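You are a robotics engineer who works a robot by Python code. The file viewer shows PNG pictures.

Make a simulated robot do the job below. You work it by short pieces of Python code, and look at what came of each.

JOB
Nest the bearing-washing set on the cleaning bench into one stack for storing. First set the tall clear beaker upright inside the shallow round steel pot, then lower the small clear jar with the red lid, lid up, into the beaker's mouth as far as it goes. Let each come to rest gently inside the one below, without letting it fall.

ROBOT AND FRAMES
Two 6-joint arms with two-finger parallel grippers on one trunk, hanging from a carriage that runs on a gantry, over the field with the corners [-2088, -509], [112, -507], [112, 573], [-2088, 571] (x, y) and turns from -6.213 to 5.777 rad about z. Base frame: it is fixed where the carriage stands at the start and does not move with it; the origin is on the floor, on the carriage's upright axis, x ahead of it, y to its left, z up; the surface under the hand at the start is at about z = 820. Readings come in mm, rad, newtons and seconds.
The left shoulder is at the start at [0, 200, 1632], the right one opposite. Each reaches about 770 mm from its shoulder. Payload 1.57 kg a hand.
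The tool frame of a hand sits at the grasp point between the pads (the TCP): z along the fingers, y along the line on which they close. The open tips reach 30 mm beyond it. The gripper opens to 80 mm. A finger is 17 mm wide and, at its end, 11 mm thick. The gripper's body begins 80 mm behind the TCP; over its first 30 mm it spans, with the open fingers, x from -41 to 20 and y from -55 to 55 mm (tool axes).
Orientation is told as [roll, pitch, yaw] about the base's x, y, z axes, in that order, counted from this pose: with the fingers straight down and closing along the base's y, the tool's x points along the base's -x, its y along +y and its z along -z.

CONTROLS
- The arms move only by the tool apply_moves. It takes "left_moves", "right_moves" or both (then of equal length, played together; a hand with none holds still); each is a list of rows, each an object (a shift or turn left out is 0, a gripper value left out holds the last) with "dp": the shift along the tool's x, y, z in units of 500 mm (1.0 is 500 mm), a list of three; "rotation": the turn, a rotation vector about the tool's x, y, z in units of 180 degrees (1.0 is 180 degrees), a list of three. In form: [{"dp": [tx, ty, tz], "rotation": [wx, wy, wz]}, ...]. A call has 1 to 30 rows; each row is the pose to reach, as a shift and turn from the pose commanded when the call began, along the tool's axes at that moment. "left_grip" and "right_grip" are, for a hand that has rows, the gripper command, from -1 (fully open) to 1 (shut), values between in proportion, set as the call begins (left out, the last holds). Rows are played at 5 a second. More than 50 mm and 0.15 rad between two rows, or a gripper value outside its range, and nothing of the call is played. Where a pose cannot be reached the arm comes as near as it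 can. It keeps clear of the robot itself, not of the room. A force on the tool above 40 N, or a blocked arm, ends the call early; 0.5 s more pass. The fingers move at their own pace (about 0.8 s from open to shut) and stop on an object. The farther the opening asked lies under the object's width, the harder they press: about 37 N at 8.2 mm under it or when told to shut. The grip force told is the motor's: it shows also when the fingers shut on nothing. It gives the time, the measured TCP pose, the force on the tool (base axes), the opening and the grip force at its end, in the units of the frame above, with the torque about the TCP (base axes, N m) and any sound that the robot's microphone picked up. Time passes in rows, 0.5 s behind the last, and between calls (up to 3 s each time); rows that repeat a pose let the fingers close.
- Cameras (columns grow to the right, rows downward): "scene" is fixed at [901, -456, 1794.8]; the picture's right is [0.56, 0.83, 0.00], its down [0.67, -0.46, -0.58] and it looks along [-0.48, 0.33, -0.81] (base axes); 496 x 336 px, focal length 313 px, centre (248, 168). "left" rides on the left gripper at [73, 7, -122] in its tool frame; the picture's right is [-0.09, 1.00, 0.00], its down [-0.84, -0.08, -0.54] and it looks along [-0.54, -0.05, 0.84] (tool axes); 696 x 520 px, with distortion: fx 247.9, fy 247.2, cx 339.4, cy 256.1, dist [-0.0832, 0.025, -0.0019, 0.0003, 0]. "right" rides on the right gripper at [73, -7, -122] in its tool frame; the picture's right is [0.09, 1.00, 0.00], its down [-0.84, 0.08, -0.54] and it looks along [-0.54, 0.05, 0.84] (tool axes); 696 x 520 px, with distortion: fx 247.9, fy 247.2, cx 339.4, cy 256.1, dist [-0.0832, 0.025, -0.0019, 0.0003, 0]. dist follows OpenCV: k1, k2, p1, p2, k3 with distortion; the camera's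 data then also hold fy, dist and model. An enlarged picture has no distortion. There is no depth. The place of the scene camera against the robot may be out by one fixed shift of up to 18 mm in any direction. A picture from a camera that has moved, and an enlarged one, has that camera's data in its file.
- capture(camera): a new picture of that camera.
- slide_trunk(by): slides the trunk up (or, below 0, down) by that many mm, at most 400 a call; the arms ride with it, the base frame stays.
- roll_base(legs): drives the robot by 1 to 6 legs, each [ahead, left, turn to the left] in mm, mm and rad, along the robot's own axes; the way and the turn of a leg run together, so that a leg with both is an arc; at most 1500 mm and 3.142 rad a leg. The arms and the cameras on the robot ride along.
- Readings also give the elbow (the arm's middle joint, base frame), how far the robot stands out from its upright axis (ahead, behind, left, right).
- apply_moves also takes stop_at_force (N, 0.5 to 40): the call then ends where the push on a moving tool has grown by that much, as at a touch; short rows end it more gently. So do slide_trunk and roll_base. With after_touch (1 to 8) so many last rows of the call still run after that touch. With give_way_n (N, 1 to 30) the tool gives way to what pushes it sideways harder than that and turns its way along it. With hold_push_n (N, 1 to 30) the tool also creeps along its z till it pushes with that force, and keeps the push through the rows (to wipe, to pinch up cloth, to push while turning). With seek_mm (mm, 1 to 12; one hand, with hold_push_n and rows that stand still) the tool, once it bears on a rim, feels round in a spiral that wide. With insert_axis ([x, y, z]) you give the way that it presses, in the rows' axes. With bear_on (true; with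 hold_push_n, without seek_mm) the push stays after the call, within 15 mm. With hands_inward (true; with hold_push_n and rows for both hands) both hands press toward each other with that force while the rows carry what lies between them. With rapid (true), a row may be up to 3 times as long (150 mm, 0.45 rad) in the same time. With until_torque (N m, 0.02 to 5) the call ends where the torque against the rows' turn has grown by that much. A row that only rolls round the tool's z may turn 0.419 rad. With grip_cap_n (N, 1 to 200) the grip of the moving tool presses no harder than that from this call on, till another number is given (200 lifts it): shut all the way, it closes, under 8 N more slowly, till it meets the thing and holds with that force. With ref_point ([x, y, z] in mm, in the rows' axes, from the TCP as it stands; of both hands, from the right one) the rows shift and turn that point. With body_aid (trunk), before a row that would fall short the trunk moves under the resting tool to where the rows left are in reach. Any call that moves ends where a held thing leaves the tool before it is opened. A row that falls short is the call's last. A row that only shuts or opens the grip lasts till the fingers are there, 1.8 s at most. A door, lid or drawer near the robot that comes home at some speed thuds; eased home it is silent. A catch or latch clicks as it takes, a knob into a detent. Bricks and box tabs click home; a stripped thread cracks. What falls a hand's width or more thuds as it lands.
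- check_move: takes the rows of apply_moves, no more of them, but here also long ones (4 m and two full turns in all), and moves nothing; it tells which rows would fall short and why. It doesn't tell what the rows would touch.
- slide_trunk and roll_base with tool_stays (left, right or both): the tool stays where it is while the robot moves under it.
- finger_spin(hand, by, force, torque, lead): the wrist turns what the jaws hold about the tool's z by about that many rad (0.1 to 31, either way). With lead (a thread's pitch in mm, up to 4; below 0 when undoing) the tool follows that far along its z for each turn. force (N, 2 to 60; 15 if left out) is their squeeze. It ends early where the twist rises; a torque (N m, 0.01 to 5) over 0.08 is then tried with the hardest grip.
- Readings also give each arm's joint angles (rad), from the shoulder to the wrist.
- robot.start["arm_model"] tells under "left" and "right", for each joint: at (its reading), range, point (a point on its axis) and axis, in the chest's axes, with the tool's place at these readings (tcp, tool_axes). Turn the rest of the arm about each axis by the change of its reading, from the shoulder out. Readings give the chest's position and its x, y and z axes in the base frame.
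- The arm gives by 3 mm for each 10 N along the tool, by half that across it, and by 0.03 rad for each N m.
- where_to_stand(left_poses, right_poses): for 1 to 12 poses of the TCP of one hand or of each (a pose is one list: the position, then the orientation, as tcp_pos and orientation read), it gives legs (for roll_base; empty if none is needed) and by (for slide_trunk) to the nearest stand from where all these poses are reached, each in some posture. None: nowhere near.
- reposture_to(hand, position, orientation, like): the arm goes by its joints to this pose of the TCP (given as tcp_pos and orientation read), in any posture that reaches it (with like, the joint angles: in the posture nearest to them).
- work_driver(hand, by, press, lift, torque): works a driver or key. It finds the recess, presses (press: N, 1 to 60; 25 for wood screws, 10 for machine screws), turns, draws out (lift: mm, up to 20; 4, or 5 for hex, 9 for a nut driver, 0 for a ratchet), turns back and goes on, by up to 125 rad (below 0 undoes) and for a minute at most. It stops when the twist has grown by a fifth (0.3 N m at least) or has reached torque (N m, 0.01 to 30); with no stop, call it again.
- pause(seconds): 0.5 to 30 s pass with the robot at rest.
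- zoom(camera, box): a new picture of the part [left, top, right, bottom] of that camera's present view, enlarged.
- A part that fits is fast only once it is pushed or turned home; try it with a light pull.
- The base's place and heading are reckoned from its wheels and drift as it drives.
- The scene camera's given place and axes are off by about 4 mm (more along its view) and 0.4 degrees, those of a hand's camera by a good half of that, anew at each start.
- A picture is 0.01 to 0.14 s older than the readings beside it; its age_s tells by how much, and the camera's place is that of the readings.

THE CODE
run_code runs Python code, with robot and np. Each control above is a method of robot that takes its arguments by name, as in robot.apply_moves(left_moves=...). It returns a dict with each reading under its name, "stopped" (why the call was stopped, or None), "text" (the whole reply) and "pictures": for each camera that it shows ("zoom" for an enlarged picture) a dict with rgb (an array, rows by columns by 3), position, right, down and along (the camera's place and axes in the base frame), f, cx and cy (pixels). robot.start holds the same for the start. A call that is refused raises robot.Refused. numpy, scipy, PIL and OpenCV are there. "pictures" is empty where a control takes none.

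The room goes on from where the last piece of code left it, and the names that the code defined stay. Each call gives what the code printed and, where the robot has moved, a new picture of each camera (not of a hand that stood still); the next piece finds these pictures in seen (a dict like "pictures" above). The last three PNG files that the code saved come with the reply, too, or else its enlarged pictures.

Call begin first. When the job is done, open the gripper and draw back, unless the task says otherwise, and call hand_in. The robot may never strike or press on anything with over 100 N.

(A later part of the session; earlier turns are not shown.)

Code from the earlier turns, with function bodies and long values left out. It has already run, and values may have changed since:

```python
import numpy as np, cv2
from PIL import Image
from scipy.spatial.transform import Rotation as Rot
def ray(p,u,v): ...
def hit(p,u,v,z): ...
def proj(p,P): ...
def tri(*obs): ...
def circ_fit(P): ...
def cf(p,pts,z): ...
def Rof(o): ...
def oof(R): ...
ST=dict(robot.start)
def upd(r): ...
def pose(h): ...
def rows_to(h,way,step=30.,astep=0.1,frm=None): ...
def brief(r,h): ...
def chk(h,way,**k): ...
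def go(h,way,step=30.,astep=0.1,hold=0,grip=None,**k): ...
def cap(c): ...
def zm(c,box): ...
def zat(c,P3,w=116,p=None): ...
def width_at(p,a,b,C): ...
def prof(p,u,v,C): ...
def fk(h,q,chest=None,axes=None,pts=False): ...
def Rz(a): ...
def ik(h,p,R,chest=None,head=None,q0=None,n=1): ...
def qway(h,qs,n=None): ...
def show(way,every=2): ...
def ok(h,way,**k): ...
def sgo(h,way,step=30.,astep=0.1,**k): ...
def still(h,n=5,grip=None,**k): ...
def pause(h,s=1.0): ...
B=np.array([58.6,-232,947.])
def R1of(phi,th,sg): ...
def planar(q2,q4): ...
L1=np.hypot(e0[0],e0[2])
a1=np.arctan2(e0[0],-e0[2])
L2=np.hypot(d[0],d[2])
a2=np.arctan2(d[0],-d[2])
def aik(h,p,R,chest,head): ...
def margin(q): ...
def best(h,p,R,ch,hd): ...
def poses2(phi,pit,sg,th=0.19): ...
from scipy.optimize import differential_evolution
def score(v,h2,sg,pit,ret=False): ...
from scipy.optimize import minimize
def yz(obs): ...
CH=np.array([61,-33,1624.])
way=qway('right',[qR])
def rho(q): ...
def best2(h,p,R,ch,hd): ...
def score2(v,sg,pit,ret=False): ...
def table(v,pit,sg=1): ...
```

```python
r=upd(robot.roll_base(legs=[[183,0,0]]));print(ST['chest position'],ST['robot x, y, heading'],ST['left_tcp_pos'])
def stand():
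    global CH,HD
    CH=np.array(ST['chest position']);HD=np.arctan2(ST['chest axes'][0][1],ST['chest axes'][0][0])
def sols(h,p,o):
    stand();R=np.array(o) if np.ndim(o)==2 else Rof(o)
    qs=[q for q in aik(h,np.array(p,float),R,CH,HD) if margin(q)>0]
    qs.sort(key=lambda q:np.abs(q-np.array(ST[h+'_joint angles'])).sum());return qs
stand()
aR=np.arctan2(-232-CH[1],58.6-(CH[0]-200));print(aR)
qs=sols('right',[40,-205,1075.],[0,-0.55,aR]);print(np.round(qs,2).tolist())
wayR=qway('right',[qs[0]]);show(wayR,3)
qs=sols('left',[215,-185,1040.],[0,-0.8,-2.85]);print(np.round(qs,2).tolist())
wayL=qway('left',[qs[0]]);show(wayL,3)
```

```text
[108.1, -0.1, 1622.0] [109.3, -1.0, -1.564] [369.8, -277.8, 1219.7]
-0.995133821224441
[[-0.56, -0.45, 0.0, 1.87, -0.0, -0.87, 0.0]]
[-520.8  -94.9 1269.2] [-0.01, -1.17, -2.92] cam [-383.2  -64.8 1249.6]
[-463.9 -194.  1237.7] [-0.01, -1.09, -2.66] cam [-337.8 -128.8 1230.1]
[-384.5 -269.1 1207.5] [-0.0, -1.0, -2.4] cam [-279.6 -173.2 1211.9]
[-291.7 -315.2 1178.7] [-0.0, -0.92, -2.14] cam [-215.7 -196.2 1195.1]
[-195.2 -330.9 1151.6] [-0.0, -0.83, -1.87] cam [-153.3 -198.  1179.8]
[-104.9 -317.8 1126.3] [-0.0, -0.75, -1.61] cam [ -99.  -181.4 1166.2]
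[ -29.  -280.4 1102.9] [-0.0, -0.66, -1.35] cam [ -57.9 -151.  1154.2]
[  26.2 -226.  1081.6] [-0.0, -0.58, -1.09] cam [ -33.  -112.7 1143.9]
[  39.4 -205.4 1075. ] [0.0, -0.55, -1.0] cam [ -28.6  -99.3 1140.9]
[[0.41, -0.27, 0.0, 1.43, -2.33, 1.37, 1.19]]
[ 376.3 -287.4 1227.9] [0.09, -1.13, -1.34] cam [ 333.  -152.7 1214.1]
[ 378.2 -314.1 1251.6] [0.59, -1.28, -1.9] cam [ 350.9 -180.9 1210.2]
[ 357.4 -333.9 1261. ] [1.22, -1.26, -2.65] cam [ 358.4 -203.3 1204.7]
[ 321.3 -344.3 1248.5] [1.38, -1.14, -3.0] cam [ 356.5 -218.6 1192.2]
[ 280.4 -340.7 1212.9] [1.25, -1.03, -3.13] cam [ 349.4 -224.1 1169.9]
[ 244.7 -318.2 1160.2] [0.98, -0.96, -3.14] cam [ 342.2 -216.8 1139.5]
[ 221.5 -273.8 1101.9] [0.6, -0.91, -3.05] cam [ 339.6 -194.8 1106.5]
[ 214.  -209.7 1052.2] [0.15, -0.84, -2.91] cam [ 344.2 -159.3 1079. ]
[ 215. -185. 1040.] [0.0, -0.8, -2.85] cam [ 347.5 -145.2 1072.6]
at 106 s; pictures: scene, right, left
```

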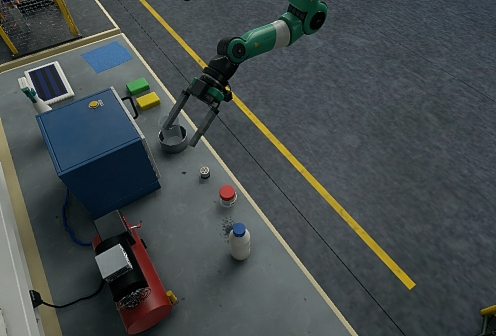

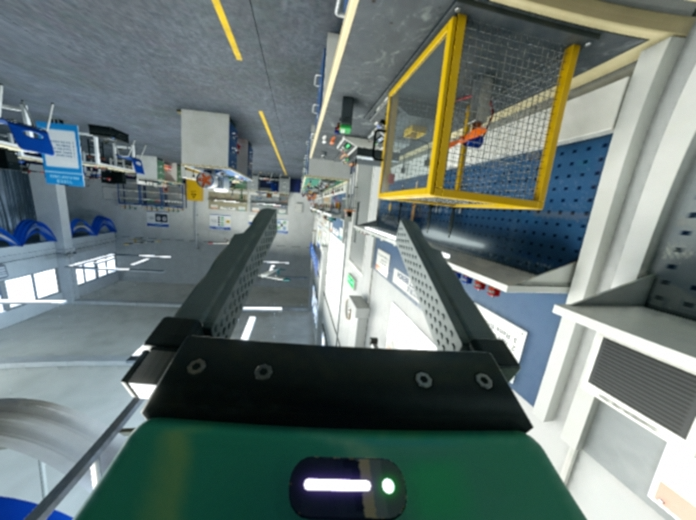

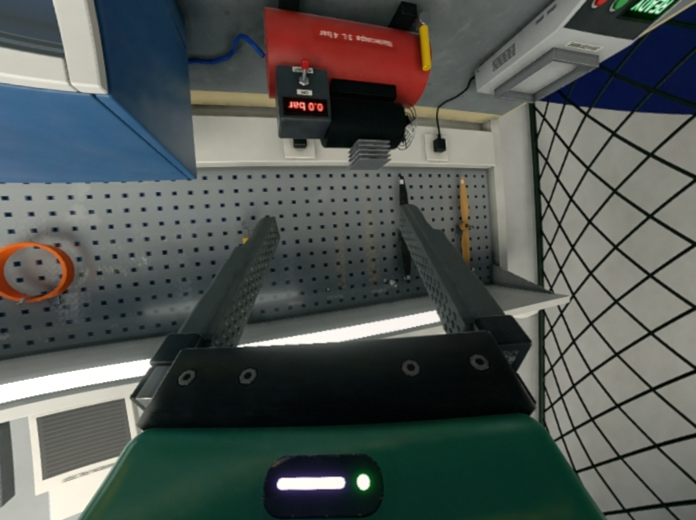

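```python
def run_way(h,way,step=49,astep=.14,**k):
    # split long ways into several calls
    while way:
        n=len(way)
        while len(rows_to(h,way[:n],step,astep))>30: n-=1
        r=sgo(h,way[:n],step=step,astep=astep,**k);way=way[n:]
        if r['stopped']: break
    return r
wayR=qway('right',[[1.3,-0.7,0,2.2,0,-0.8,0],[-0.3,-0.7,0,2.15,0,-0.85,0],[-0.56,-0.45,0,1.87,0,-0.87,0]]);show(wayR,4)
print('min y',min(p[1] for p,R in wayR))
for P,o in[([190,-170,1060],[0,-0.75,-2.3]),([200,-200,1050],[0,-0.75,-2.4]),([200,-160,1040],[0,-0.7,-2.4])]:
    print(P,o,np.round(sols('left',P,o),2).tolist())
r=run_way('right',wayR)
```

```text
[-502.2  -62.8 1252.7] [-0.01, -1.13, -2.99] cam [-362.3  -41.8 1239.2]
[-364.1  -66.9 1170.8] [-0.0, -0.84, -2.9] cam [-228.3  -34.3 1197.5]
[-275.8  -92.2 1143.9] [0.0, -0.69, -2.69] cam [-155.6  -33.2 1191.7]
[-229.7 -147.4 1138.2] [0.0, -0.67, -2.33] cam [-138.3  -51.1 1188.9]
[-168.5 -182.2 1132.6] [0.0, -0.64, -1.97] cam [-116.9  -61.1 1186.3]
[-100.7 -193.1 1127.1] [0.0, -0.62, -1.62] cam [ -94.4  -62.8 1183.6]
[ -34.9 -179.8 1121.6] [0.0, -0.6, -1.26] cam [ -74.   -56.7 1181.1]
[  39.4 -206.9 1074.6] [0.0, -0.55, -1.0] cam [ -28.4 -100.6 1140.4]
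[  39.4 -206.9 1074.6] [0.0, -0.55, -1.0] cam [ -28.4 -100.6 1140.4]
min y -206.87266654191384
[190, -170, 1060] [0, -0.75, -2.3] [[-0.27, -0.59, 0.0, 1.74, 0.63, -0.54, -0.91], [-0.27, -0.59, 0.0, 1.74, -2.51, 0.54, 2.23]]
[200, -200, 1050] [0, -0.75, -2.4] [[0.05, -0.46, 0.0, 1.64, 0.8, -0.82, -1.34], [0.05, -0.46, 0.0, 1.64, -2.34, 0.82, 1.8]]
[200, -160, 1040] [0, -0.7, -2.4] [[-0.02, -0.56, 0.0, 1.66, 0.77, -0.74, -1.3], [-0.02, -0.56, 0.0, 1.66, -2.37, 0.74, 1.84]]
stopped None | t 112.7 right pos [39.8, -207.6, 1074.8] ori [-0.008, -0.55, -1.003] F [-1.1, 0.0, -0.9] T [-0.02, 0.0, -0.02] w 80.0 gf 0.1 q [-0.565, -0.452, 0.0, 1.868, -0.01, -0.862, 0.009]
at 113 s; pictures: scene, right
```

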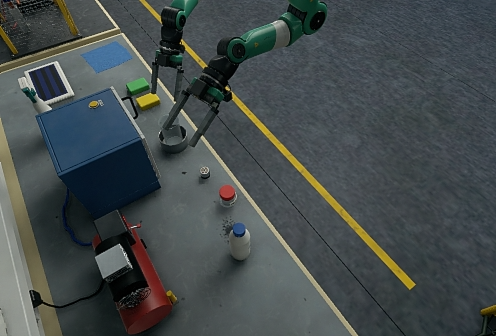

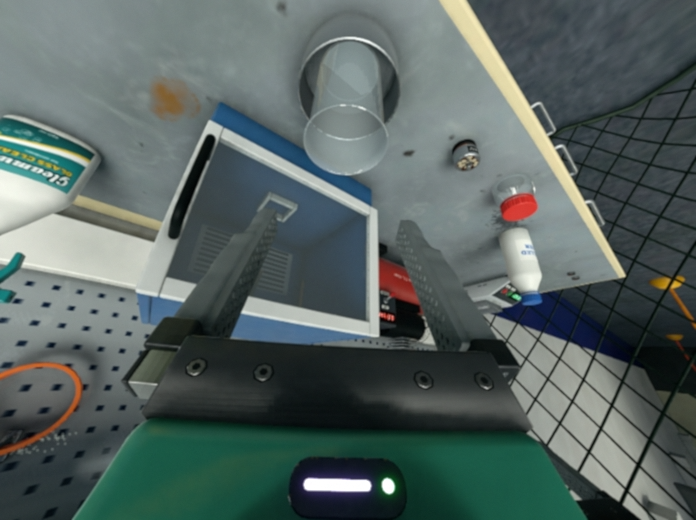

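```python
ZB7=zat('right',B,w=130,p=seen['right'])
wayL=qway('left',[[-0.02,-0.56,0,1.66,0.77,-0.74,-1.3]]);show(wayL,4)
r=run_way('left',wayL)
r=still('right',5,grip=0.9)
PL9=cap('left')
ZB8=zat('left',B,w=150,p=PL9)
ZF1=zat('left',pose('right')[0],w=190,p=PL9)
```

```text
[ 362.8 -274.  1204. ] [0.05, -1.0, -1.34] cam [ 324.1 -137.3 1207.9]
[ 331.8 -256.1 1150.4] [0.14, -0.83, -1.61] cam [ 320.9 -117.  1177.8]
[ 298.2 -232.9 1106.7] [0.13, -0.7, -1.83] cam [ 317.6  -99.5 1151.8]
[ 263.7 -207.1 1073.7] [0.08, -0.64, -2.03] cam [ 313.2  -85.5 1128. ]
[ 230.3 -181.4 1051.4] [0.02, -0.64, -2.21] cam [ 307.1  -74.8 1105.8]
[ 200.1 -158.2 1038.8] [-0.01, -0.7, -2.39] cam [ 298.9  -67.2 1085.4]
[ 200.1 -158.2 1038.8] [-0.01, -0.7, -2.39] cam [ 298.9  -67.2 1085.4]
stopped None | t 117.4 left pos [200.7, -158.6, 1038.9] ori [-0.003, -0.699, -2.391] F [0.0, 0.5, 0.2] T [-0.01, -0.02, 0.0] w 79.8 gf 0.0 q [-0.028, -0.56, 0.0, 1.66, 0.768, -0.731, -1.292]
stopped None | t 119.2 right pos [39.7, -207.7, 1075.0] ori [-0.005, -0.552, -1.003] F [0.6, -1.0, 0.8] T [0.01, 0.01, -0.03] w 4.6 gf 0.0 q [-0.562, -0.452, 0.0, 1.868, -0.007, -0.862, 0.005]
at 119 s; pictures: scene, right, left, 146_zoom.png, 151_zoom.png, 152_zoom.png
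```

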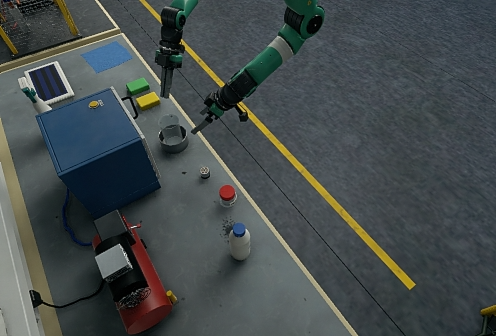

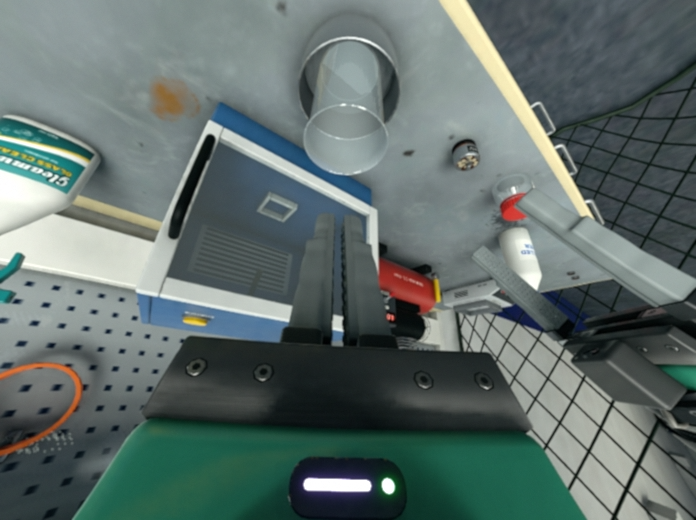

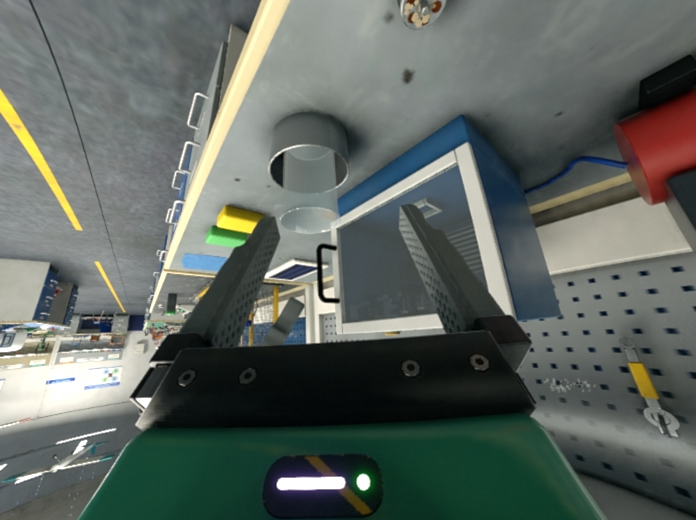

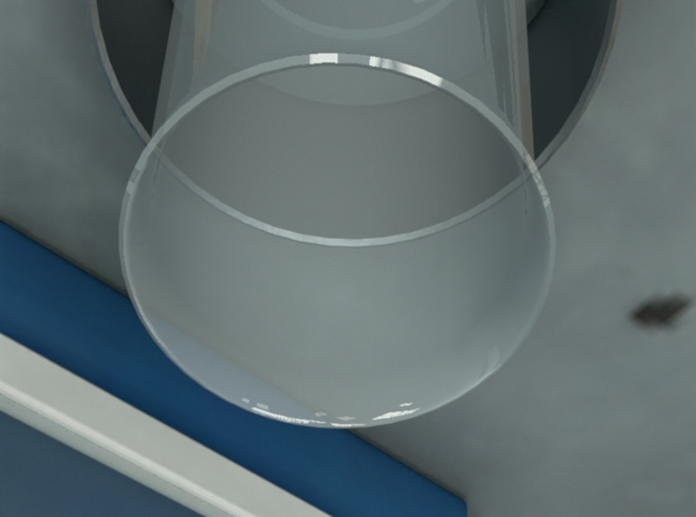

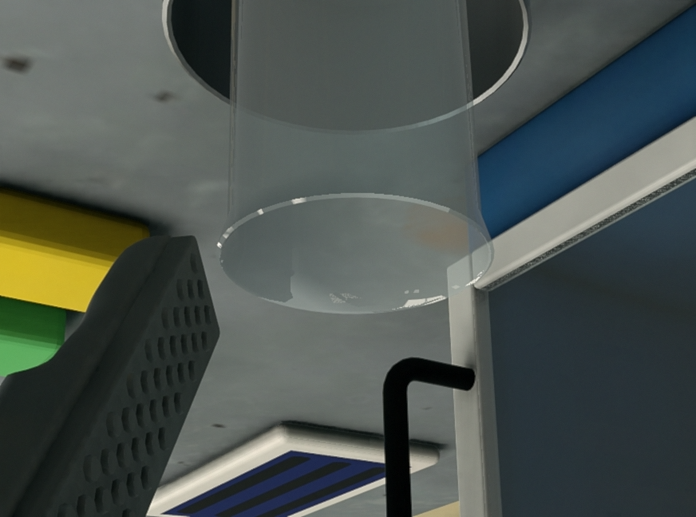

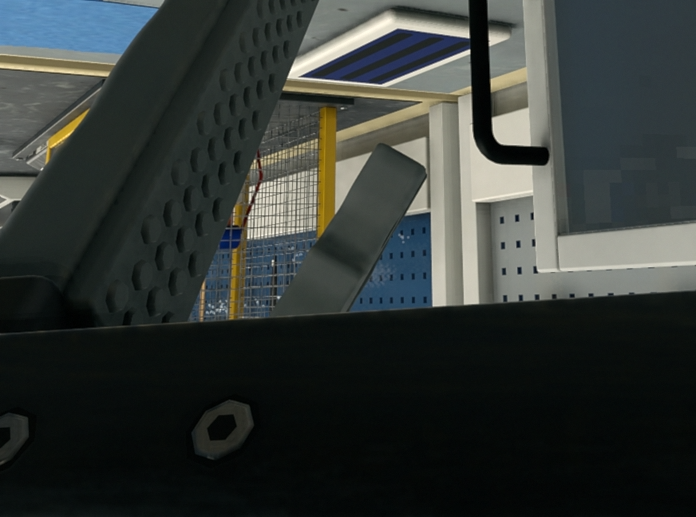

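```python
r7=[(119,245),(130,175),(170,115),(240,69),(325,52),(410,63),(480,102),(535,165),(555,240),(540,310),(490,378),(420,416),(335,428),(250,413),(180,368),(135,305)]
r8=[(217,255),(230,226),(280,202),(350,192),(420,199),(470,218),(494,252),(475,285),(420,306),(350,314),(280,304),(235,282)]
for zz in(944,947,950): print(zz,cf(ZB7,r7,zz),cf(ZB8,r8,zz))
ZF2=zm('right',[250,205,430,350])
p,R=pose('right')
img=ZF2['rgb'].copy()
for zt in range(30,-81,-10):
    for y in(2.3,13.3,-2.3,-13.3):
        uv=proj(ZF2,p+R@[8.5,y,zt])[0];cv2.circle(img,(int(uv[0]),int(uv[1])),2,(255,255,0),-1)
Image.fromarray(img).save('a.png')
```

```text
944 (array([  59. , -236.2]), np.float64(39.98982414972052), np.float64(0.22065217510558724)) (array([  55.1, -236.2]), np.float64(39.72196788303328), np.float64(0.2937164494012058))
947 (array([  57.6, -234.1]), np.float64(39.37396443488895), np.float64(0.21725404099205342)) (array([  60.4, -232.8]), np.float64(38.87561913552963), np.float64(0.28745828641715937))
950 (array([  56.1, -232.1]), np.float64(38.758104720056586), np.float64(0.2138559068785204)) (array([  65.6, -229.3]), np.float64(38.0292703879971), np.float64(0.28120012343037537))
at 119 s; pictures: a.png
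```

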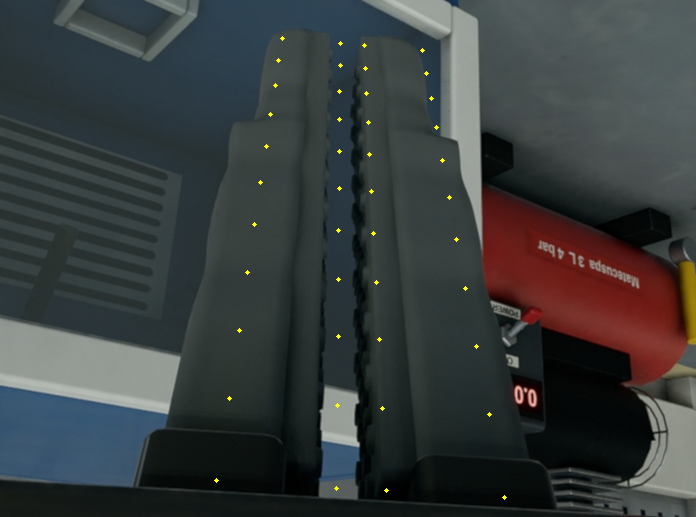

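```python
B=np.array([58.3,-233.6,947.])
Ra=Rof([0,-0.3,aR]);Rb=Rof([0,-0.06,aR])
r=sgo('right',[(B+[0,0,25]-Ra[:,2]*30,Ra)],step=15)
r=sgo('right',[(B+[0,0,-28]-Rb[:,2]*30,Rb)],step=5,stop_at_force=3)
ZB9=zat('left',B,w=150)
```

```text
stopped None | t 120.9 right pos [53.8, -226.4, 998.5] ori [0.001, -0.304, -0.991] F [-0.5, 0.3, 0.8] T [-0.03, 0.0, -0.03] w 4.6 gf 0.0 q [-0.56, -0.157, 0.0, 1.415, 0.005, -0.951, -0.016]
right hand would fall short: row 3, 4, 5, 7 (row 3: joint 5 at its end (1 is at the shoulder); short by 3.0 mm and 0.035 rad; another posture of the arm reaches the last pose; with body_aid the robot looks for a place from which the rows are in reach)
Traceback (most recent call last):
  File "code49", line 4, in <module>
    r=sgo('right',[(B+[0,0,-28]-Rb[:,2]*30,Rb)],step=5,stop_at_force=3)
  File "code10", line 17, in sgo
    raise RuntimeError('not in reach')
RuntimeError: not in reach
at 121 s; pictures: scene, right
```

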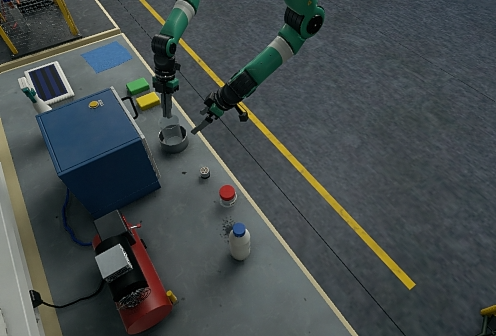

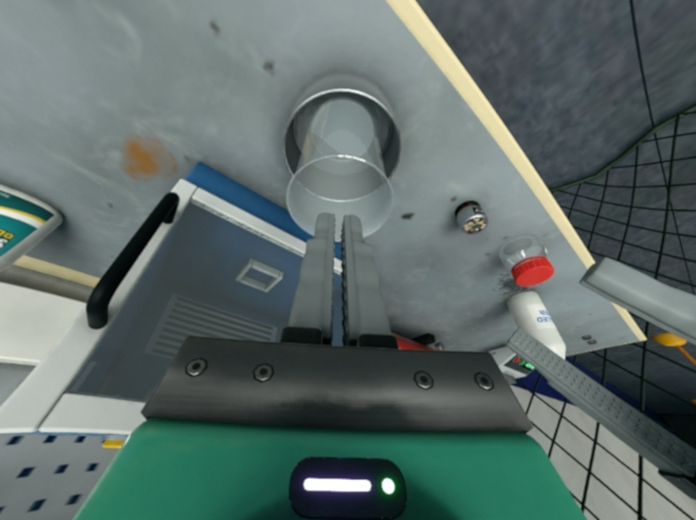

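```python
fR=np.array([np.cos(aR),np.sin(aR),0])
Rb=Rof([0,-0.08,aR])
r=sgo('right',[(B+[0,0,-10]-Rof([0,-0.25,aR])[:,2]*30,[0,-0.25,aR]),(B+[0,0,-28]+fR*0.7-Rb[:,2]*30,Rb)],step=5,astep=0.03,stop_at_force=3)
ZB9=zat('left',B,w=150)
ZB10=zat('right',B,w=200)
```

```text
stopped None | t 124.0 right pos [54.9, -231.8, 951.5] ori [0.0, -0.074, -0.995] F [-0.1, 0.4, -0.7] T [0.03, 0.0, 0.01] w 4.6 gf 0.1 q [-0.564, 0.131, 0.0, 0.887, 0.002, -0.946, -0.003]
at 124 s; pictures: scene, right, 162_zoom.png, 164_zoom.png
```

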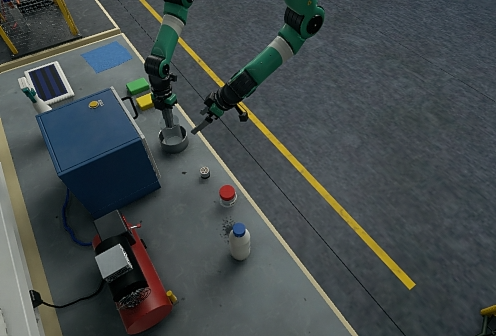

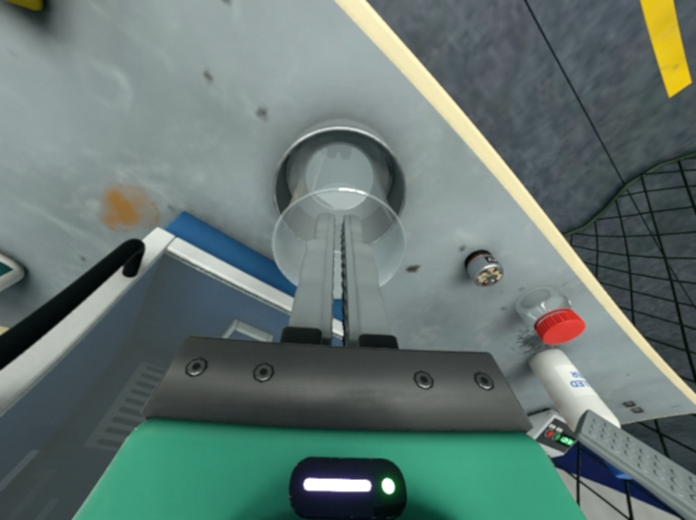

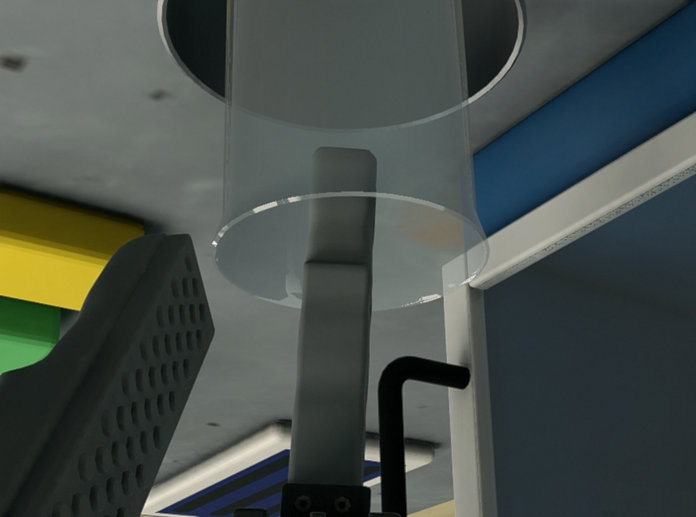

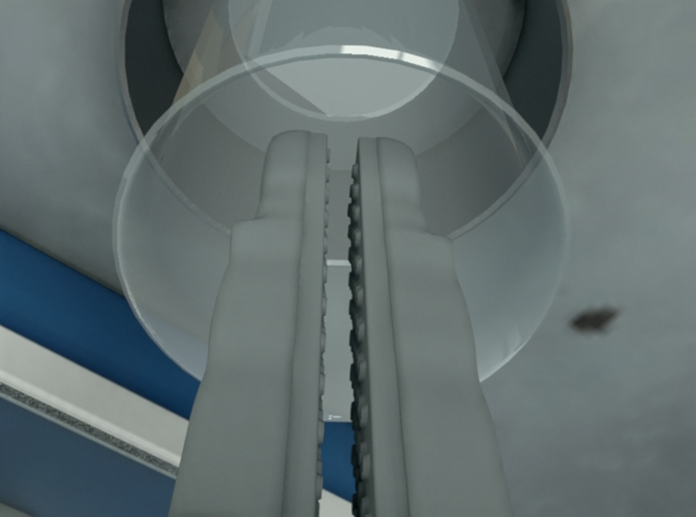

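```python
def nudge(h,d=(0,0,0),w=(0,0,0),n=1,hold=1,grip=None,**k):
    p,R=pose(h);d=np.array(d,float);w=np.array(w,float)
    rows=[{'dp':list(map(float,R.T@d*i/n/500)),'rotation':list(map(float,R.T@w*i/n/np.pi))} for i in range(1,n+1)]
    rows+=[rows[-1]]*hold
    a={h+'_moves':rows}
    if grip is not None:a[h+'_grip']=grip
    r=upd(robot.apply_moves(**a,**k));brief(r,h);return r
def gw(w): return float(1-2*w/80)
r=nudge('right',fR*2.8+[0,0,-2],n=2)
for w in(34,38,42,45.5,49):
    r=still('right',5,grip=gw(w),grip_cap_n=5)
    if ST['right_width']<w-1.5: break
ZB10=zat('right',B,w=200)
```

```text
stopped None | t 124.8 right pos [58.7, -234.5, 948.6] ori [0.0, -0.076, -0.995] F [0.1, -0.3, -0.1] T [0.01, 0.01, 0.02] w 4.6 gf 0.1 q [-0.564, 0.152, 0.0, 0.845, 0.002, -0.923, -0.003]
stopped None | t 126.3 right pos [58.7, -234.4, 948.6] ori [0.0, -0.076, -0.995] F [-0.2, -0.4, -0.3] T [-0.03, 0.0, 0.0] w 34.4 gf 0.2 q [-0.564, 0.152, 0.0, 0.845, 0.002, -0.923, -0.003]
stopped None | t 127.5 right pos [58.7, -234.4, 948.6] ori [0.0, -0.076, -0.995] F [0.7, 0.4, 0.0] T [0.02, -0.03, 0.02] w 38.5 gf 0.0 q [-0.564, 0.152, 0.0, 0.845, 0.002, -0.923, -0.003]
stopped None | t 128.7 right pos [58.7, -234.5, 948.6] ori [0.0, -0.074, -0.995] F [-0.4, -0.3, -0.8] T [-0.01, 0.01, -0.04] w 40.8 gf 0.1 q [-0.564, 0.154, 0.0, 0.845, 0.0, -0.923, -0.003]
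stopped None | t 130.7 right pos [58.7, -234.5, 948.5] ori [0.0, -0.076, -0.995] F [0.8, -0.4, -0.3] T [0.02, 0.04, -0.01] w 41.7 gf 0.1 q [-0.564, 0.154, 0.0, 0.845, 0.0, -0.923, -0.003]
at 131 s; pictures: scene, right, 172_zoom.png
```

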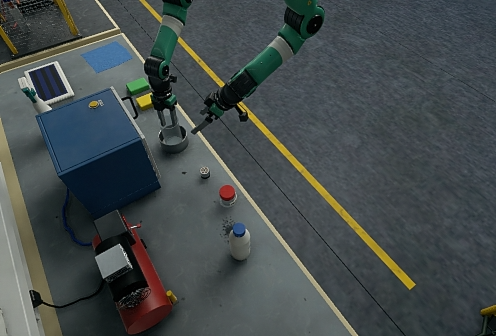

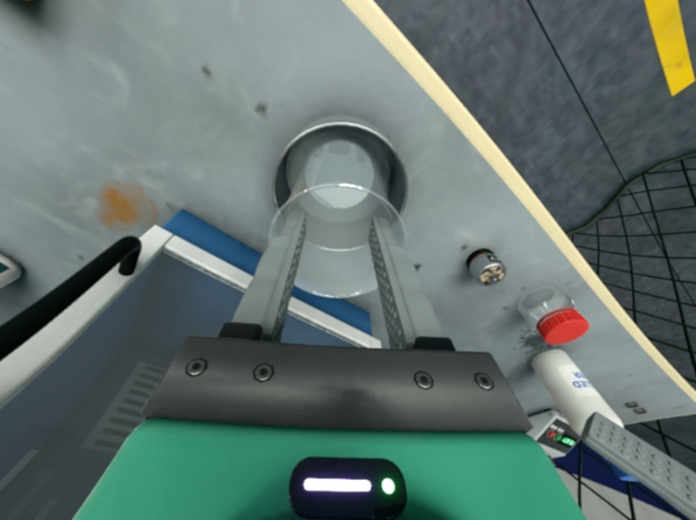

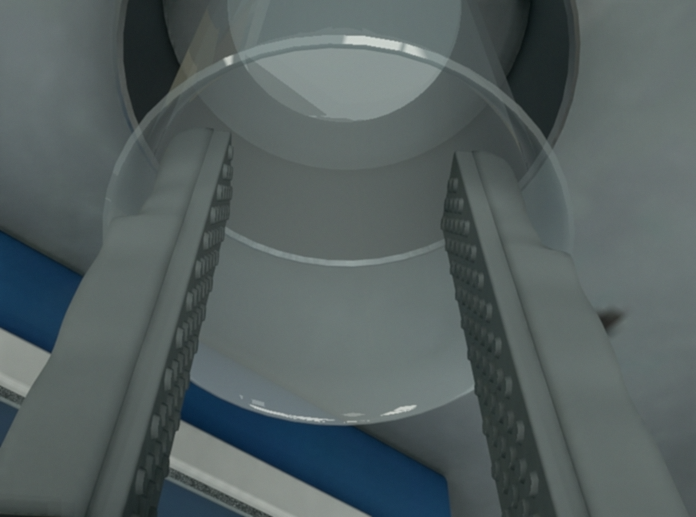

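```python
def tipz(h): p,R=pose(h);return (p+R[:,2]*30)[2]
def probe(w0,ws):
    for w in ws:
        r=robot.apply_moves(right_moves=[{'dp':[0,0,0],'rotation':[0,0,0]}]*5,right_grip=gw(w),grip_cap_n=5);upd(r)
        print('  depth',round(947-tipz('right'),1),'ask',w,'got',ST['right_width'],ST['right_gripper_force'])
        if ST['right_width']<w-1.5: break
    upd(robot.apply_moves(right_moves=[{'dp':[0,0,0],'rotation':[0,0,0]}]*4,right_grip=gw(w0)))
r=still('right',4,grip=gw(26))
p,R=pose('right');ax=np.cross([0,0,1.],fR)
# raise 12 mm, leaning a little about the tip for the wrist's sake
Rn=Rof([0,-0.12,aR]);tip=p+R[:,2]*30
d=(tip+[0,0,13]-Rn[:,2]*30)-p
r=nudge('right',d,Rot.from_matrix(Rn@R.T).as_rotvec(),n=3)
probe(26,[38,42,45.5,49])
p,R=pose('right');Rn=Rof([0,-0.04,aR]);tip=p+R[:,2]*30
d=(np.r_[B[:2],947-50]+fR*0.8-Rn[:,2]*30)-p;print(d)
r=sgo('right',[(p+[0,0,-14],R),(p+d,Rn)],step=5,astep=.03,stop_at_force=3)
print(pose('right')[0]+pose('right')[1][:,2]*30)
```

```text
stopped None | t 132.5 right pos [58.7, -234.5, 948.5] ori [0.0, -0.076, -0.995] F [-0.7, 0.9, -0.1] T [-0.01, 0.01, -0.01] w 26.6 gf 0.1 q [-0.564, 0.154, 0.0, 0.845, 0.0, -0.923, -0.002]
stopped None | t 133.7 right pos [56.4, -232.6, 958.8] ori [0.002, -0.12, -0.998] F [0.3, 0.3, 0.7] T [0.0, 0.0, 0.02] w 26.6 gf 0.0 q [-0.562, 0.072, 0.0, 1.009, 0.003, -0.96, -0.007]
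  depth 18.0 ask 38 got 38.3 0.1
  depth 18.1 ask 42 got 40.8 0.0
  depth 18.1 ask 45.5 got 41.7 0.2
[  1.7  -0.2 -31.5]
stopped None | t 142.1 right pos [57.6, -233.0, 928.9] ori [0.003, -0.038, -0.996] F [0.4, 0.1, 0.7] T [0.01, 0.02, -0.02] w 26.7 gf 0.0 q [-0.565, 0.309, 0.0, 0.476, 0.005, -0.747, -0.005]
[  58.3 -233.9  898.9]
at 142 s; pictures: scene, right
```

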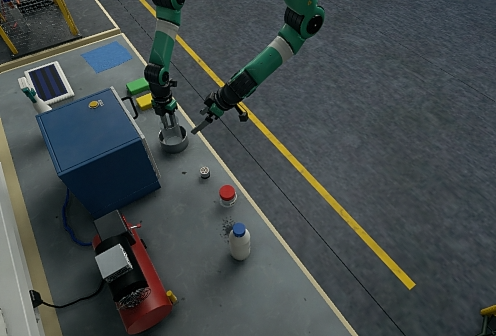

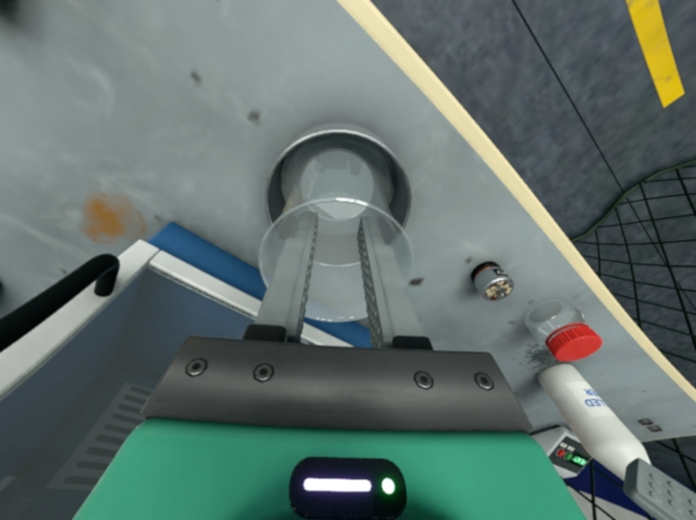

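```python
probe(24,[30,33.5,37,40.5,44])
r=nudge('right',[0,0,9],n=2)
probe(24,[30,33.5,37,40.5,44])
```

```text
depth 48.1 ask 30 got 29.8 0.1
  depth 48.1 ask 33.5 got 32.1 0.0
  depth 48.1 ask 37 got 33.3 0.0
stopped None | t 148.2 right pos [57.6, -233.4, 938.5] ori [0.006, -0.036, -0.995] F [1.5, 0.2, -0.1] T [0.02, -0.03, 0.01] w 24.4 gf 0.0 q [-0.564, 0.237, 0.0, 0.658, 0.007, -0.859, -0.007]
  depth 38.5 ask 30 got 30.1 0.1
  depth 38.5 ask 33.5 got 33.1 0.1
  depth 38.6 ask 37 got 36.3 0.0
  depth 38.1 ask 40.5 got 37.5 0.0
at 156 s; pictures: scene, right
```

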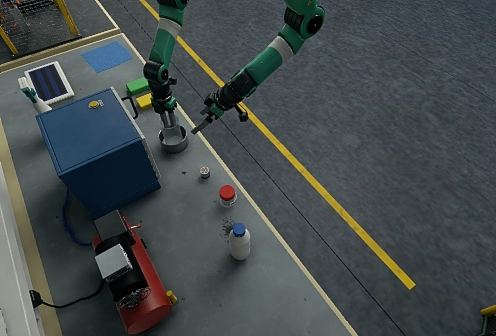

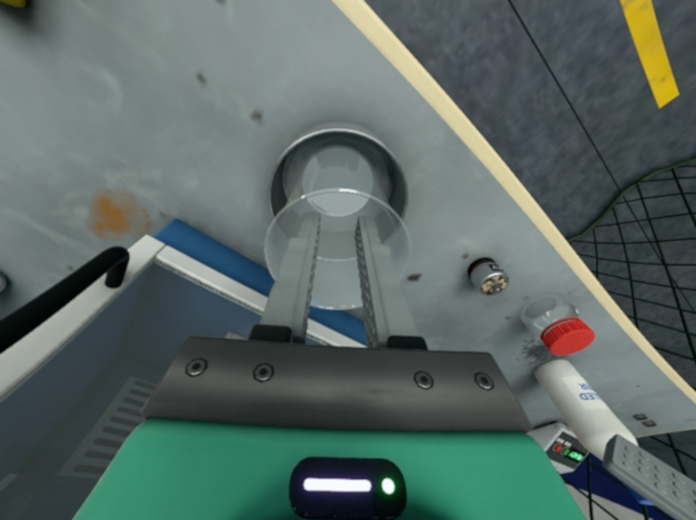

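```python
r=nudge('right',[0,0,10],Rot.from_matrix(Rof([0,-0.08,aR])@pose('right')[1].T).as_rotvec(),n=2)
p,R=pose('right');tip=p+R[:,2]*30;print(tip)
r=nudge('right',np.r_[B[:2]+fR[:2]*0.7-tip[:2],0],n=1)
for k in range(5):
    if k: 
        p,R=pose('right');upd(robot.apply_moves(right_moves=[{'dp':[0,0,0],'rotation':[0,0,0.1/np.pi]}]*2))
    print('yaw',ST['right_orientation'][2],pose('right')[0]+pose('right')[1][:,2]*30)
    probe(33,[42.5,46])
```

```text
stopped None | t 156.4 right pos [58.9, -233.1, 948.5] ori [-0.005, -0.078, -0.998] F [0.3, -0.1, 0.1] T [0.0, 0.0, 0.0] w 23.5 gf 0.1 q [-0.574, 0.145, 0.0, 0.855, -0.007, -0.922, 0.012]
[  60.  -235.1  918.6]
stopped None | t 157.2 right pos [56.5, -232.1, 948.6] ori [-0.005, -0.08, -0.998] F [-0.7, 0.0, -0.1] T [0.01, 0.03, 0.0] w 23.5 gf 0.0 q [-0.571, 0.136, 0.0, 0.867, -0.007, -0.925, 0.009]
yaw -0.998 [  57.7 -234.2  918.7]
  depth 28.3 ask 42.5 got 40.6 0.0
yaw -1.094 [  57.6 -234.4  918.7]
  depth 28.4 ask 42.5 got 41.2 0.1
  depth 28.4 ask 46 got 41.6 0.1
yaw -1.198 [  57.3 -234.3  918.8]
  depth 28.3 ask 42.5 got 40.9 0.1
yaw -1.301 [  57.3 -234.   918.3]
  depth 28.7 ask 42.5 got 40.5 0.1
yaw -1.397 [  58.4 -234.7  918.3]
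  depth 28.8 ask 42.5 got 40.0 0.1
at 182 s; pictures: scene, right
```

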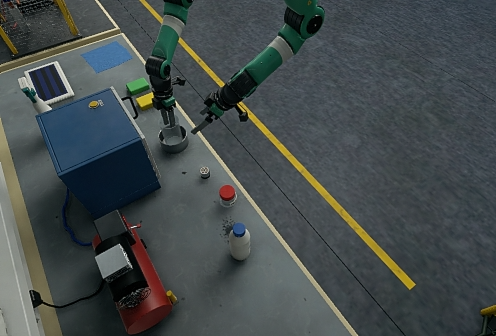

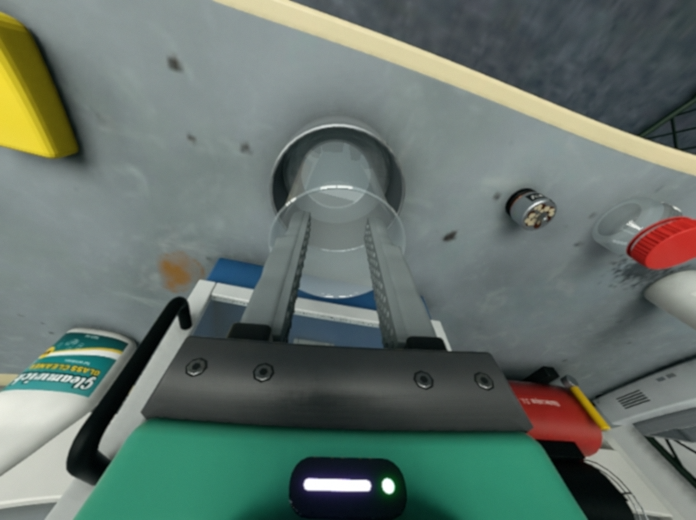

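```python
from scipy.ndimage import map_coordinates,gaussian_filter
def rimfit(p,c0,z=947.,r=38.2,mask=None,rng=5):
    g=gaussian_filter(p['rgb'].astype(float).mean(2),1.0);a=np.linspace(0,2*np.pi,180,endpoint=False)
    def samp(c,rr):
        uv=proj(p,np.c_[c[0]+rr*np.cos(a),c[1]+rr*np.sin(a),np.full(len(a),z)]);return map_coordinates(g,[uv[:,1],uv[:,0]],order=1,mode='nearest')
    def sc(v):
        return -np.tanh((samp(v,v[2])-np.maximum(samp(v,v[2]+1.5),samp(v,v[2]-1.5)))/8).mean()
    G=[(c0[0]+dx,c0[1]+dy,rr) for dx in np.arange(-rng,rng+.1,.7) for dy in np.arange(-rng,rng+.1,.7) for rr in(r-.7,r,r+.7)]
    v=min(G,key=sc);s=minimize(sc,v,method='Nelder-Mead',options=dict(initial_simplex=np.array(v)+np.r_[np.zeros((1,3)),np.eye(3)*.4],xatol=.02,fatol=1e-4))
    return s.x,-s.fun
print(rimfit(ZB7,B),rimfit(ZB10,B),rimfit(ZB8,B))
def place(h,p,R,tol=0.6,**k):
    # move, then trim the small remaining error
    R=np.array(R) if np.ndim(R)==2 else Rof(R)
    r=sgo(h,[(p,R)],hold=1,**k)
    for i in range(2):
        if r['stopped']: break
        pc,Rc=pose(h);w=Rot.from_matrix(R@Rc.T).as_rotvec()
        if np.linalg.norm(np.array(p)-pc)<tol*1.5: break
        r=nudge(h,(np.array(p)-pc)*0.7,w*0.5)
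    return r
r=sgo('left',[([270,-90,1060],[0,-0.72,-2.4])],step=20)
aP=-1.095;yP=Rof([0,0,aP])[:,1];fP=np.array([np.cos(aP),np.sin(aP),0])
def tp(tip,R): return np.array(tip)-R[:,2]*30
Ru=Rof([0,-0.29,aP]);Rm=Rof([0,-0.22,aP]);Rd=Rof([0,-0.09,aP])
r=sgo('right',[(tp(B+[0,0,-27],Rd),Rd),(tp(B+[0,0,-12],Rm),Rm),(tp(B+[0,0,12],Ru),Ru)],step=6,astep=.04,stop_at_force=3)
Zc=zat('right',B,w=200);print(rimfit(Zc,B))
```

```text
(array([  57.2, -233.4,   38.4]), np.float64(0.8167992745013322)) (array([  57.1, -234.5,   38.7]), np.float64(0.429749734428709)) (array([  60.1, -232. ,   37.5]), np.float64(0.21888549261386872))
left hand would fall short: row 2, 3, 4, 5 (row 2: joint 5 at its end (1 is at the shoulder); short by 16.0 mm and 0.0 rad; another posture of the arm reaches the last pose; with body_aid the robot looks for a place from which the rows are in reach)
Traceback (most recent call last):
  File "code55", line 22, in <module>
    r=sgo('left',[([270,-90,1060],[0,-0.72,-2.4])],step=20)
  File "code10", line 17, in sgo
    raise RuntimeError('not in reach')
RuntimeError: not in reach
at 182 s; pictures: scene
```

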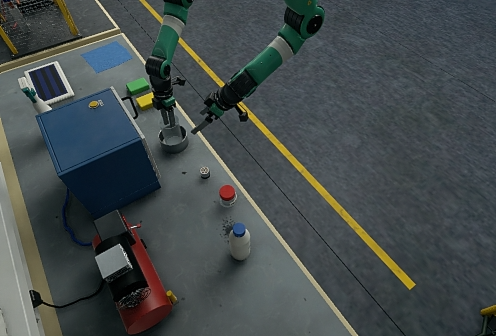

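```python
wayL=qway('left',[[0.25,-0.55,0,1.75,0.3,-0.6,-0.5]]);show(wayL,3)
r=run_way('left',wayL)
aP=-1.095;yP=Rof([0,0,aP])[:,1];fP=np.array([np.cos(aP),np.sin(aP),0])
def tp(tip,R): return np.array(tip)-R[:,2]*30
Ru=Rof([0,-0.29,aP]);Rm=Rof([0,-0.22,aP]);Rd=Rof([0,-0.09,aP])
r=still('right',3,grip=gw(28))
r=sgo('right',[(tp(B+[0,0,-27],Rd),Rd),(tp(B+[0,0,-12],Rm),Rm),(tp(B+[0,0,12],Ru),Ru)],step=6,astep=.04,stop_at_force=3)
Zc=zat('right',B,w=200);print(rimfit(Zc,B))
```

```text
[ 212.5 -165.8 1037.8] [-0.01, -0.68, -2.3] cam [ 302.6  -67.6 1087.2]
[ 252.2 -185.5 1038.3] [-0.01, -0.64, -2.05] cam [ 313.   -69.3 1093.2]
[ 294.7 -200.7 1043.5] [0.01, -0.63, -1.79] cam [ 322.5  -73.  1099.5]
[ 324.  -208.1 1049.6] [0.02, -0.64, -1.62] cam [ 328.8  -76.7 1103.8]
stopped None | t 184.0 left pos [322.4, -207.2, 1047.8] ori [0.011, -0.639, -1.618] F [-0.2, -0.9, 0.1] T [-0.03, -0.01, 0.0] w 79.8 gf 0.1 q [0.258, -0.552, 0.0, 1.745, 0.316, -0.599, -0.518]
stopped None | t 185.2 right pos [57.5, -232.5, 948.1] ori [0.021, -0.077, -1.396] F [-0.4, 0.0, 0.4] T [-0.01, -0.01, 0.03] w 29.2 gf 0.0 q [-0.576, 0.14, 0.0, 0.866, -0.014, -0.925, 0.415]
stopped None | t 189.1 right pos [52.8, -224.7, 987.3] ori [0.006, -0.293, -1.099] F [0.9, 0.3, -0.4] T [-0.04, 0.01, -0.04] w 28.0 gf 0.0 q [-0.595, -0.134, 0.0, 1.344, -0.038, -0.918, 0.148]
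(array([  55.5, -235.1,   38.7]), np.float64(0.5973611827241284))
at 189 s; pictures: scene, right, left, 220_zoom.png
```

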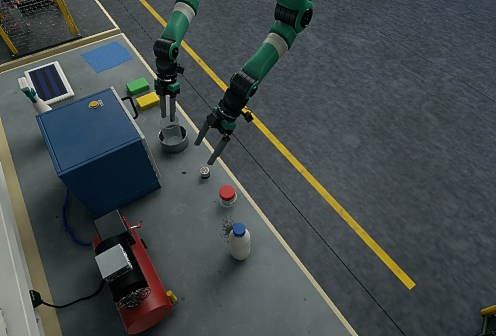

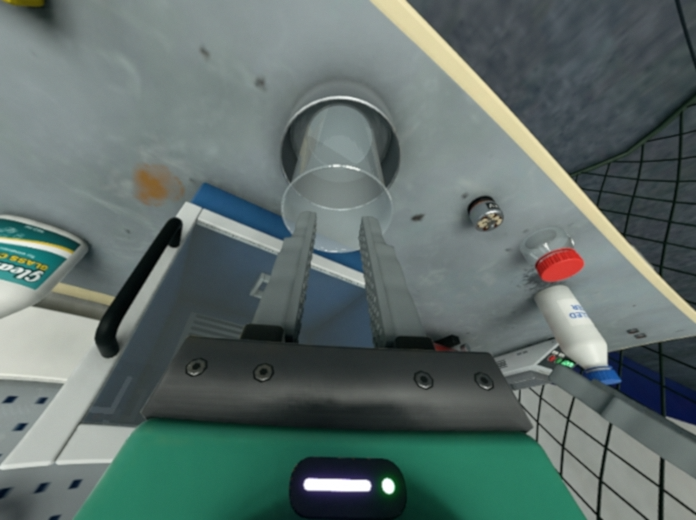

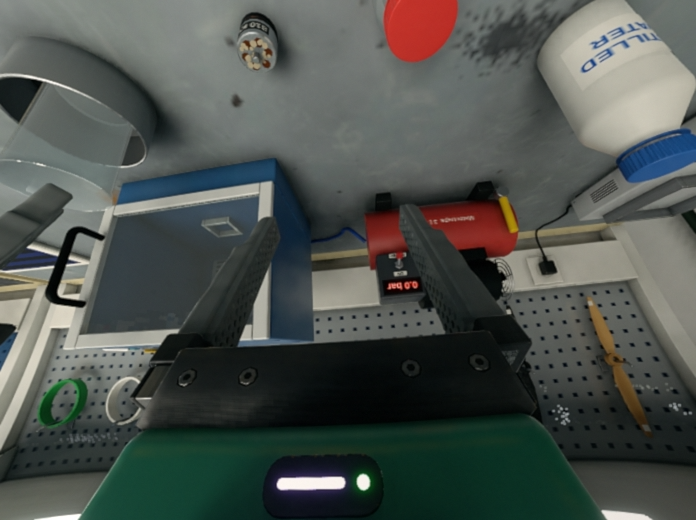

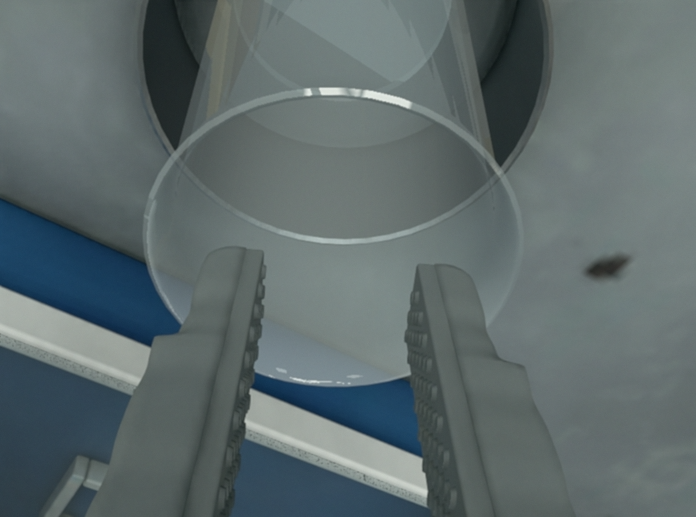

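```python
Bc=np.r_[56.8,-234.5,947.]
def lat(P): return float((np.array(P)[:2]-Bc[:2])@yP[:2])
def track():
    p=zat('right',Bc,w=200);v,s=rimfit(p,Bc+yP*1.0,rng=2.8)
    P,R=pose('right');tip=P+R[:,2]*30
    print('   tip lat %.2f depth %.1f w %.1f | rim lat %.2f fwd %.2f r %.2f q %.2f'%(lat(tip),947-tip[2],ST['right_width'],lat(v),(v[:2]-Bc[:2])@fP[:2],v[2],s));return p
def step_y(d):
    upd(robot.apply_moves(right_moves=[{'dp':[0,d/500,0],'rotation':[0,0,0]}]*3))
Rq=Rof([0,-0.15,aP])
r=sgo('right',[(tp(Bc+yP*37+[0,0,12],Ru),Ru),(tp(Bc+yP*37+[0,0,-8],Rof([0,-0.24,aP])),[0,-0.24,aP]),(tp(Bc+yP*38+[0,0,-19],Rq),Rq)],step=6,astep=.04,stop_at_force=3)
P,R=pose('right');print(lat(P+R[:,2]*30))
step_y(42-lat(P+R[:,2]*30));track()
for i in range(7):
    step_y(1.0);pz=track()
Image.fromarray(pz['rgb']).save('a.png')
step_y(-9);track()
```

```text
stopped None | t 192.5 right pos [88.2, -213.2, 959.5] ori [0.001, -0.148, -1.096] F [-0.2, 0.3, 0.0] T [0.0, 0.02, -0.02] w 28.0 gf 0.1 q [-0.73, 0.07, 0.0, 1.004, -0.045, -0.93, 0.286]
37.694312992621526
   tip lat 43.72 depth 18.8 w 28.0 | rim lat 0.95 fwd -0.87 r 39.03 q 0.59
   tip lat 44.56 depth 18.6 w 28.0 | rim lat 0.32 fwd -1.72 r 38.77 q 0.60
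   tip lat 44.65 depth 18.6 w 28.0 | rim lat 0.48 fwd -1.73 r 38.75 q 0.59
   tip lat 44.70 depth 17.3 w 28.0 | rim lat -1.20 fwd -1.00 r 38.68 q 0.59
   tip lat 46.09 depth 18.3 w 28.0 | rim lat -1.40 fwd -0.91 r 38.83 q 0.60
   tip lat 46.28 depth 18.4 w 28.0 | rim lat 0.02 fwd 0.84 r 39.01 q 0.59
   tip lat 48.64 depth 19.3 w 28.1 | rim lat 1.37 fwd 1.37 r 39.08 q 0.59
   tip lat 47.87 depth 18.2 w 28.1 | rim lat 4.48 fwd 0.18 r 38.86 q 0.62
   tip lat 41.75 depth 17.4 w 28.3 | rim lat 2.69 fwd -0.88 r 38.81 q 0.65
at 199 s; pictures: scene, right, a.png
```

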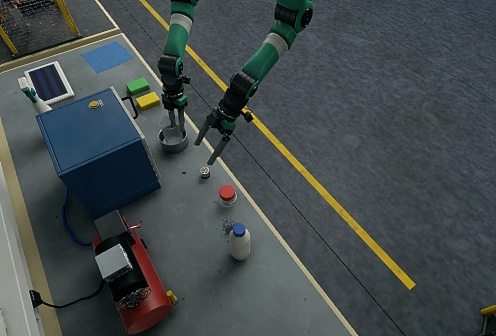

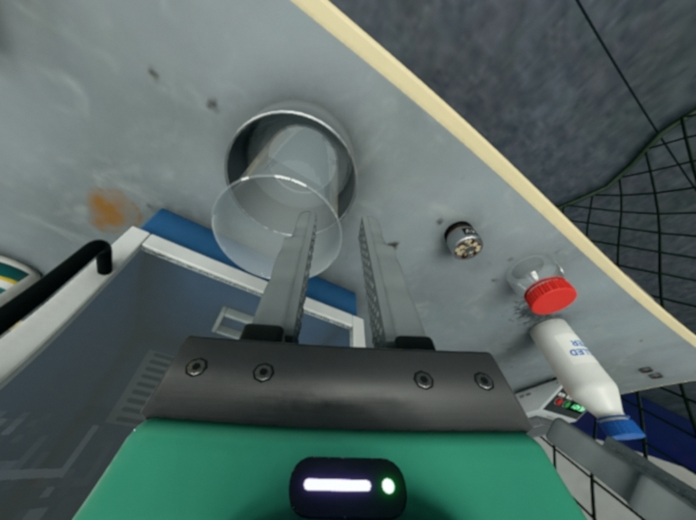

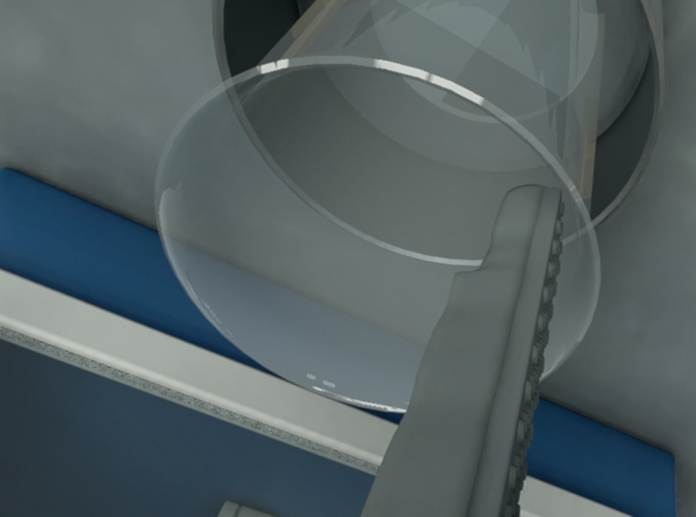

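```python
r=sgo('right',[(tp(Bc+yP*38+[0,0,-8],Rof([0,-0.24,aP])),[0,-0.24,aP]),(tp(Bc+yP*38+[0,0,15],Rof([0,-0.32,aP])),[0,-0.32,aP])],step=6,astep=.04,stop_at_force=3)
r=sgo('right',[([40,-190,1070],[0,-0.56,aP]),([-90,-190,1110],[0,-0.68,-1.55])],step=20,grip=-1)
JAR=np.array([399.5,-192.]);aL=-1.13;fL=np.array([np.cos(aL),np.sin(aL),0]);OL=[0,-0.45,aL];RL=Rof(OL)
print(np.round(sols('left',tp(np.r_[JAR,915],RL),OL),2).tolist(),np.round(sols('left',tp(np.r_[JAR,873],RL),OL),2).tolist())
r=sgo('left',[(tp(np.r_[JAR,915],RL),OL)],step=15)
PL10=cap('left');ZJ6=zat('left',np.r_[JAR,865],w=130,p=PL10)
```

```text
stopped None | t 200.9 right pos [84.6, -209.2, 990.8] ori [0.0, -0.318, -1.095] F [0.1, 0.6, -1.0] T [-0.01, -0.01, 0.0] w 28.3 gf 0.0 q [-0.78, -0.126, 0.0, 1.337, -0.124, -0.911, 0.374]
stopped None | t 203.9 right pos [-89.7, -188.8, 1107.2] ori [0.0, -0.682, -1.547] F [-1.4, -1.5, 0.4] T [0.03, -0.02, -0.01] w 79.8 gf 0.1 q [0.044, -0.721, 0.0, 2.044, 0.065, -0.642, -0.098]
[[0.44, -0.29, 0.0, 1.16, 0.01, -0.42, -0.01]] [[0.44, -0.11, 0.0, 0.69, 0.02, -0.13, -0.03]]
stopped None | t 206.2 left pos [394.6, -180.3, 942.5] ori [-0.001, -0.453, -1.13] F [-0.1, 0.7, 0.6] T [-0.01, -0.01, 0.01] w 79.8 gf 0.1 q [0.443, -0.29, 0.0, 1.157, 0.016, -0.414, -0.023]
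at 206 s; pictures: scene, right, left, 259_zoom.png
```

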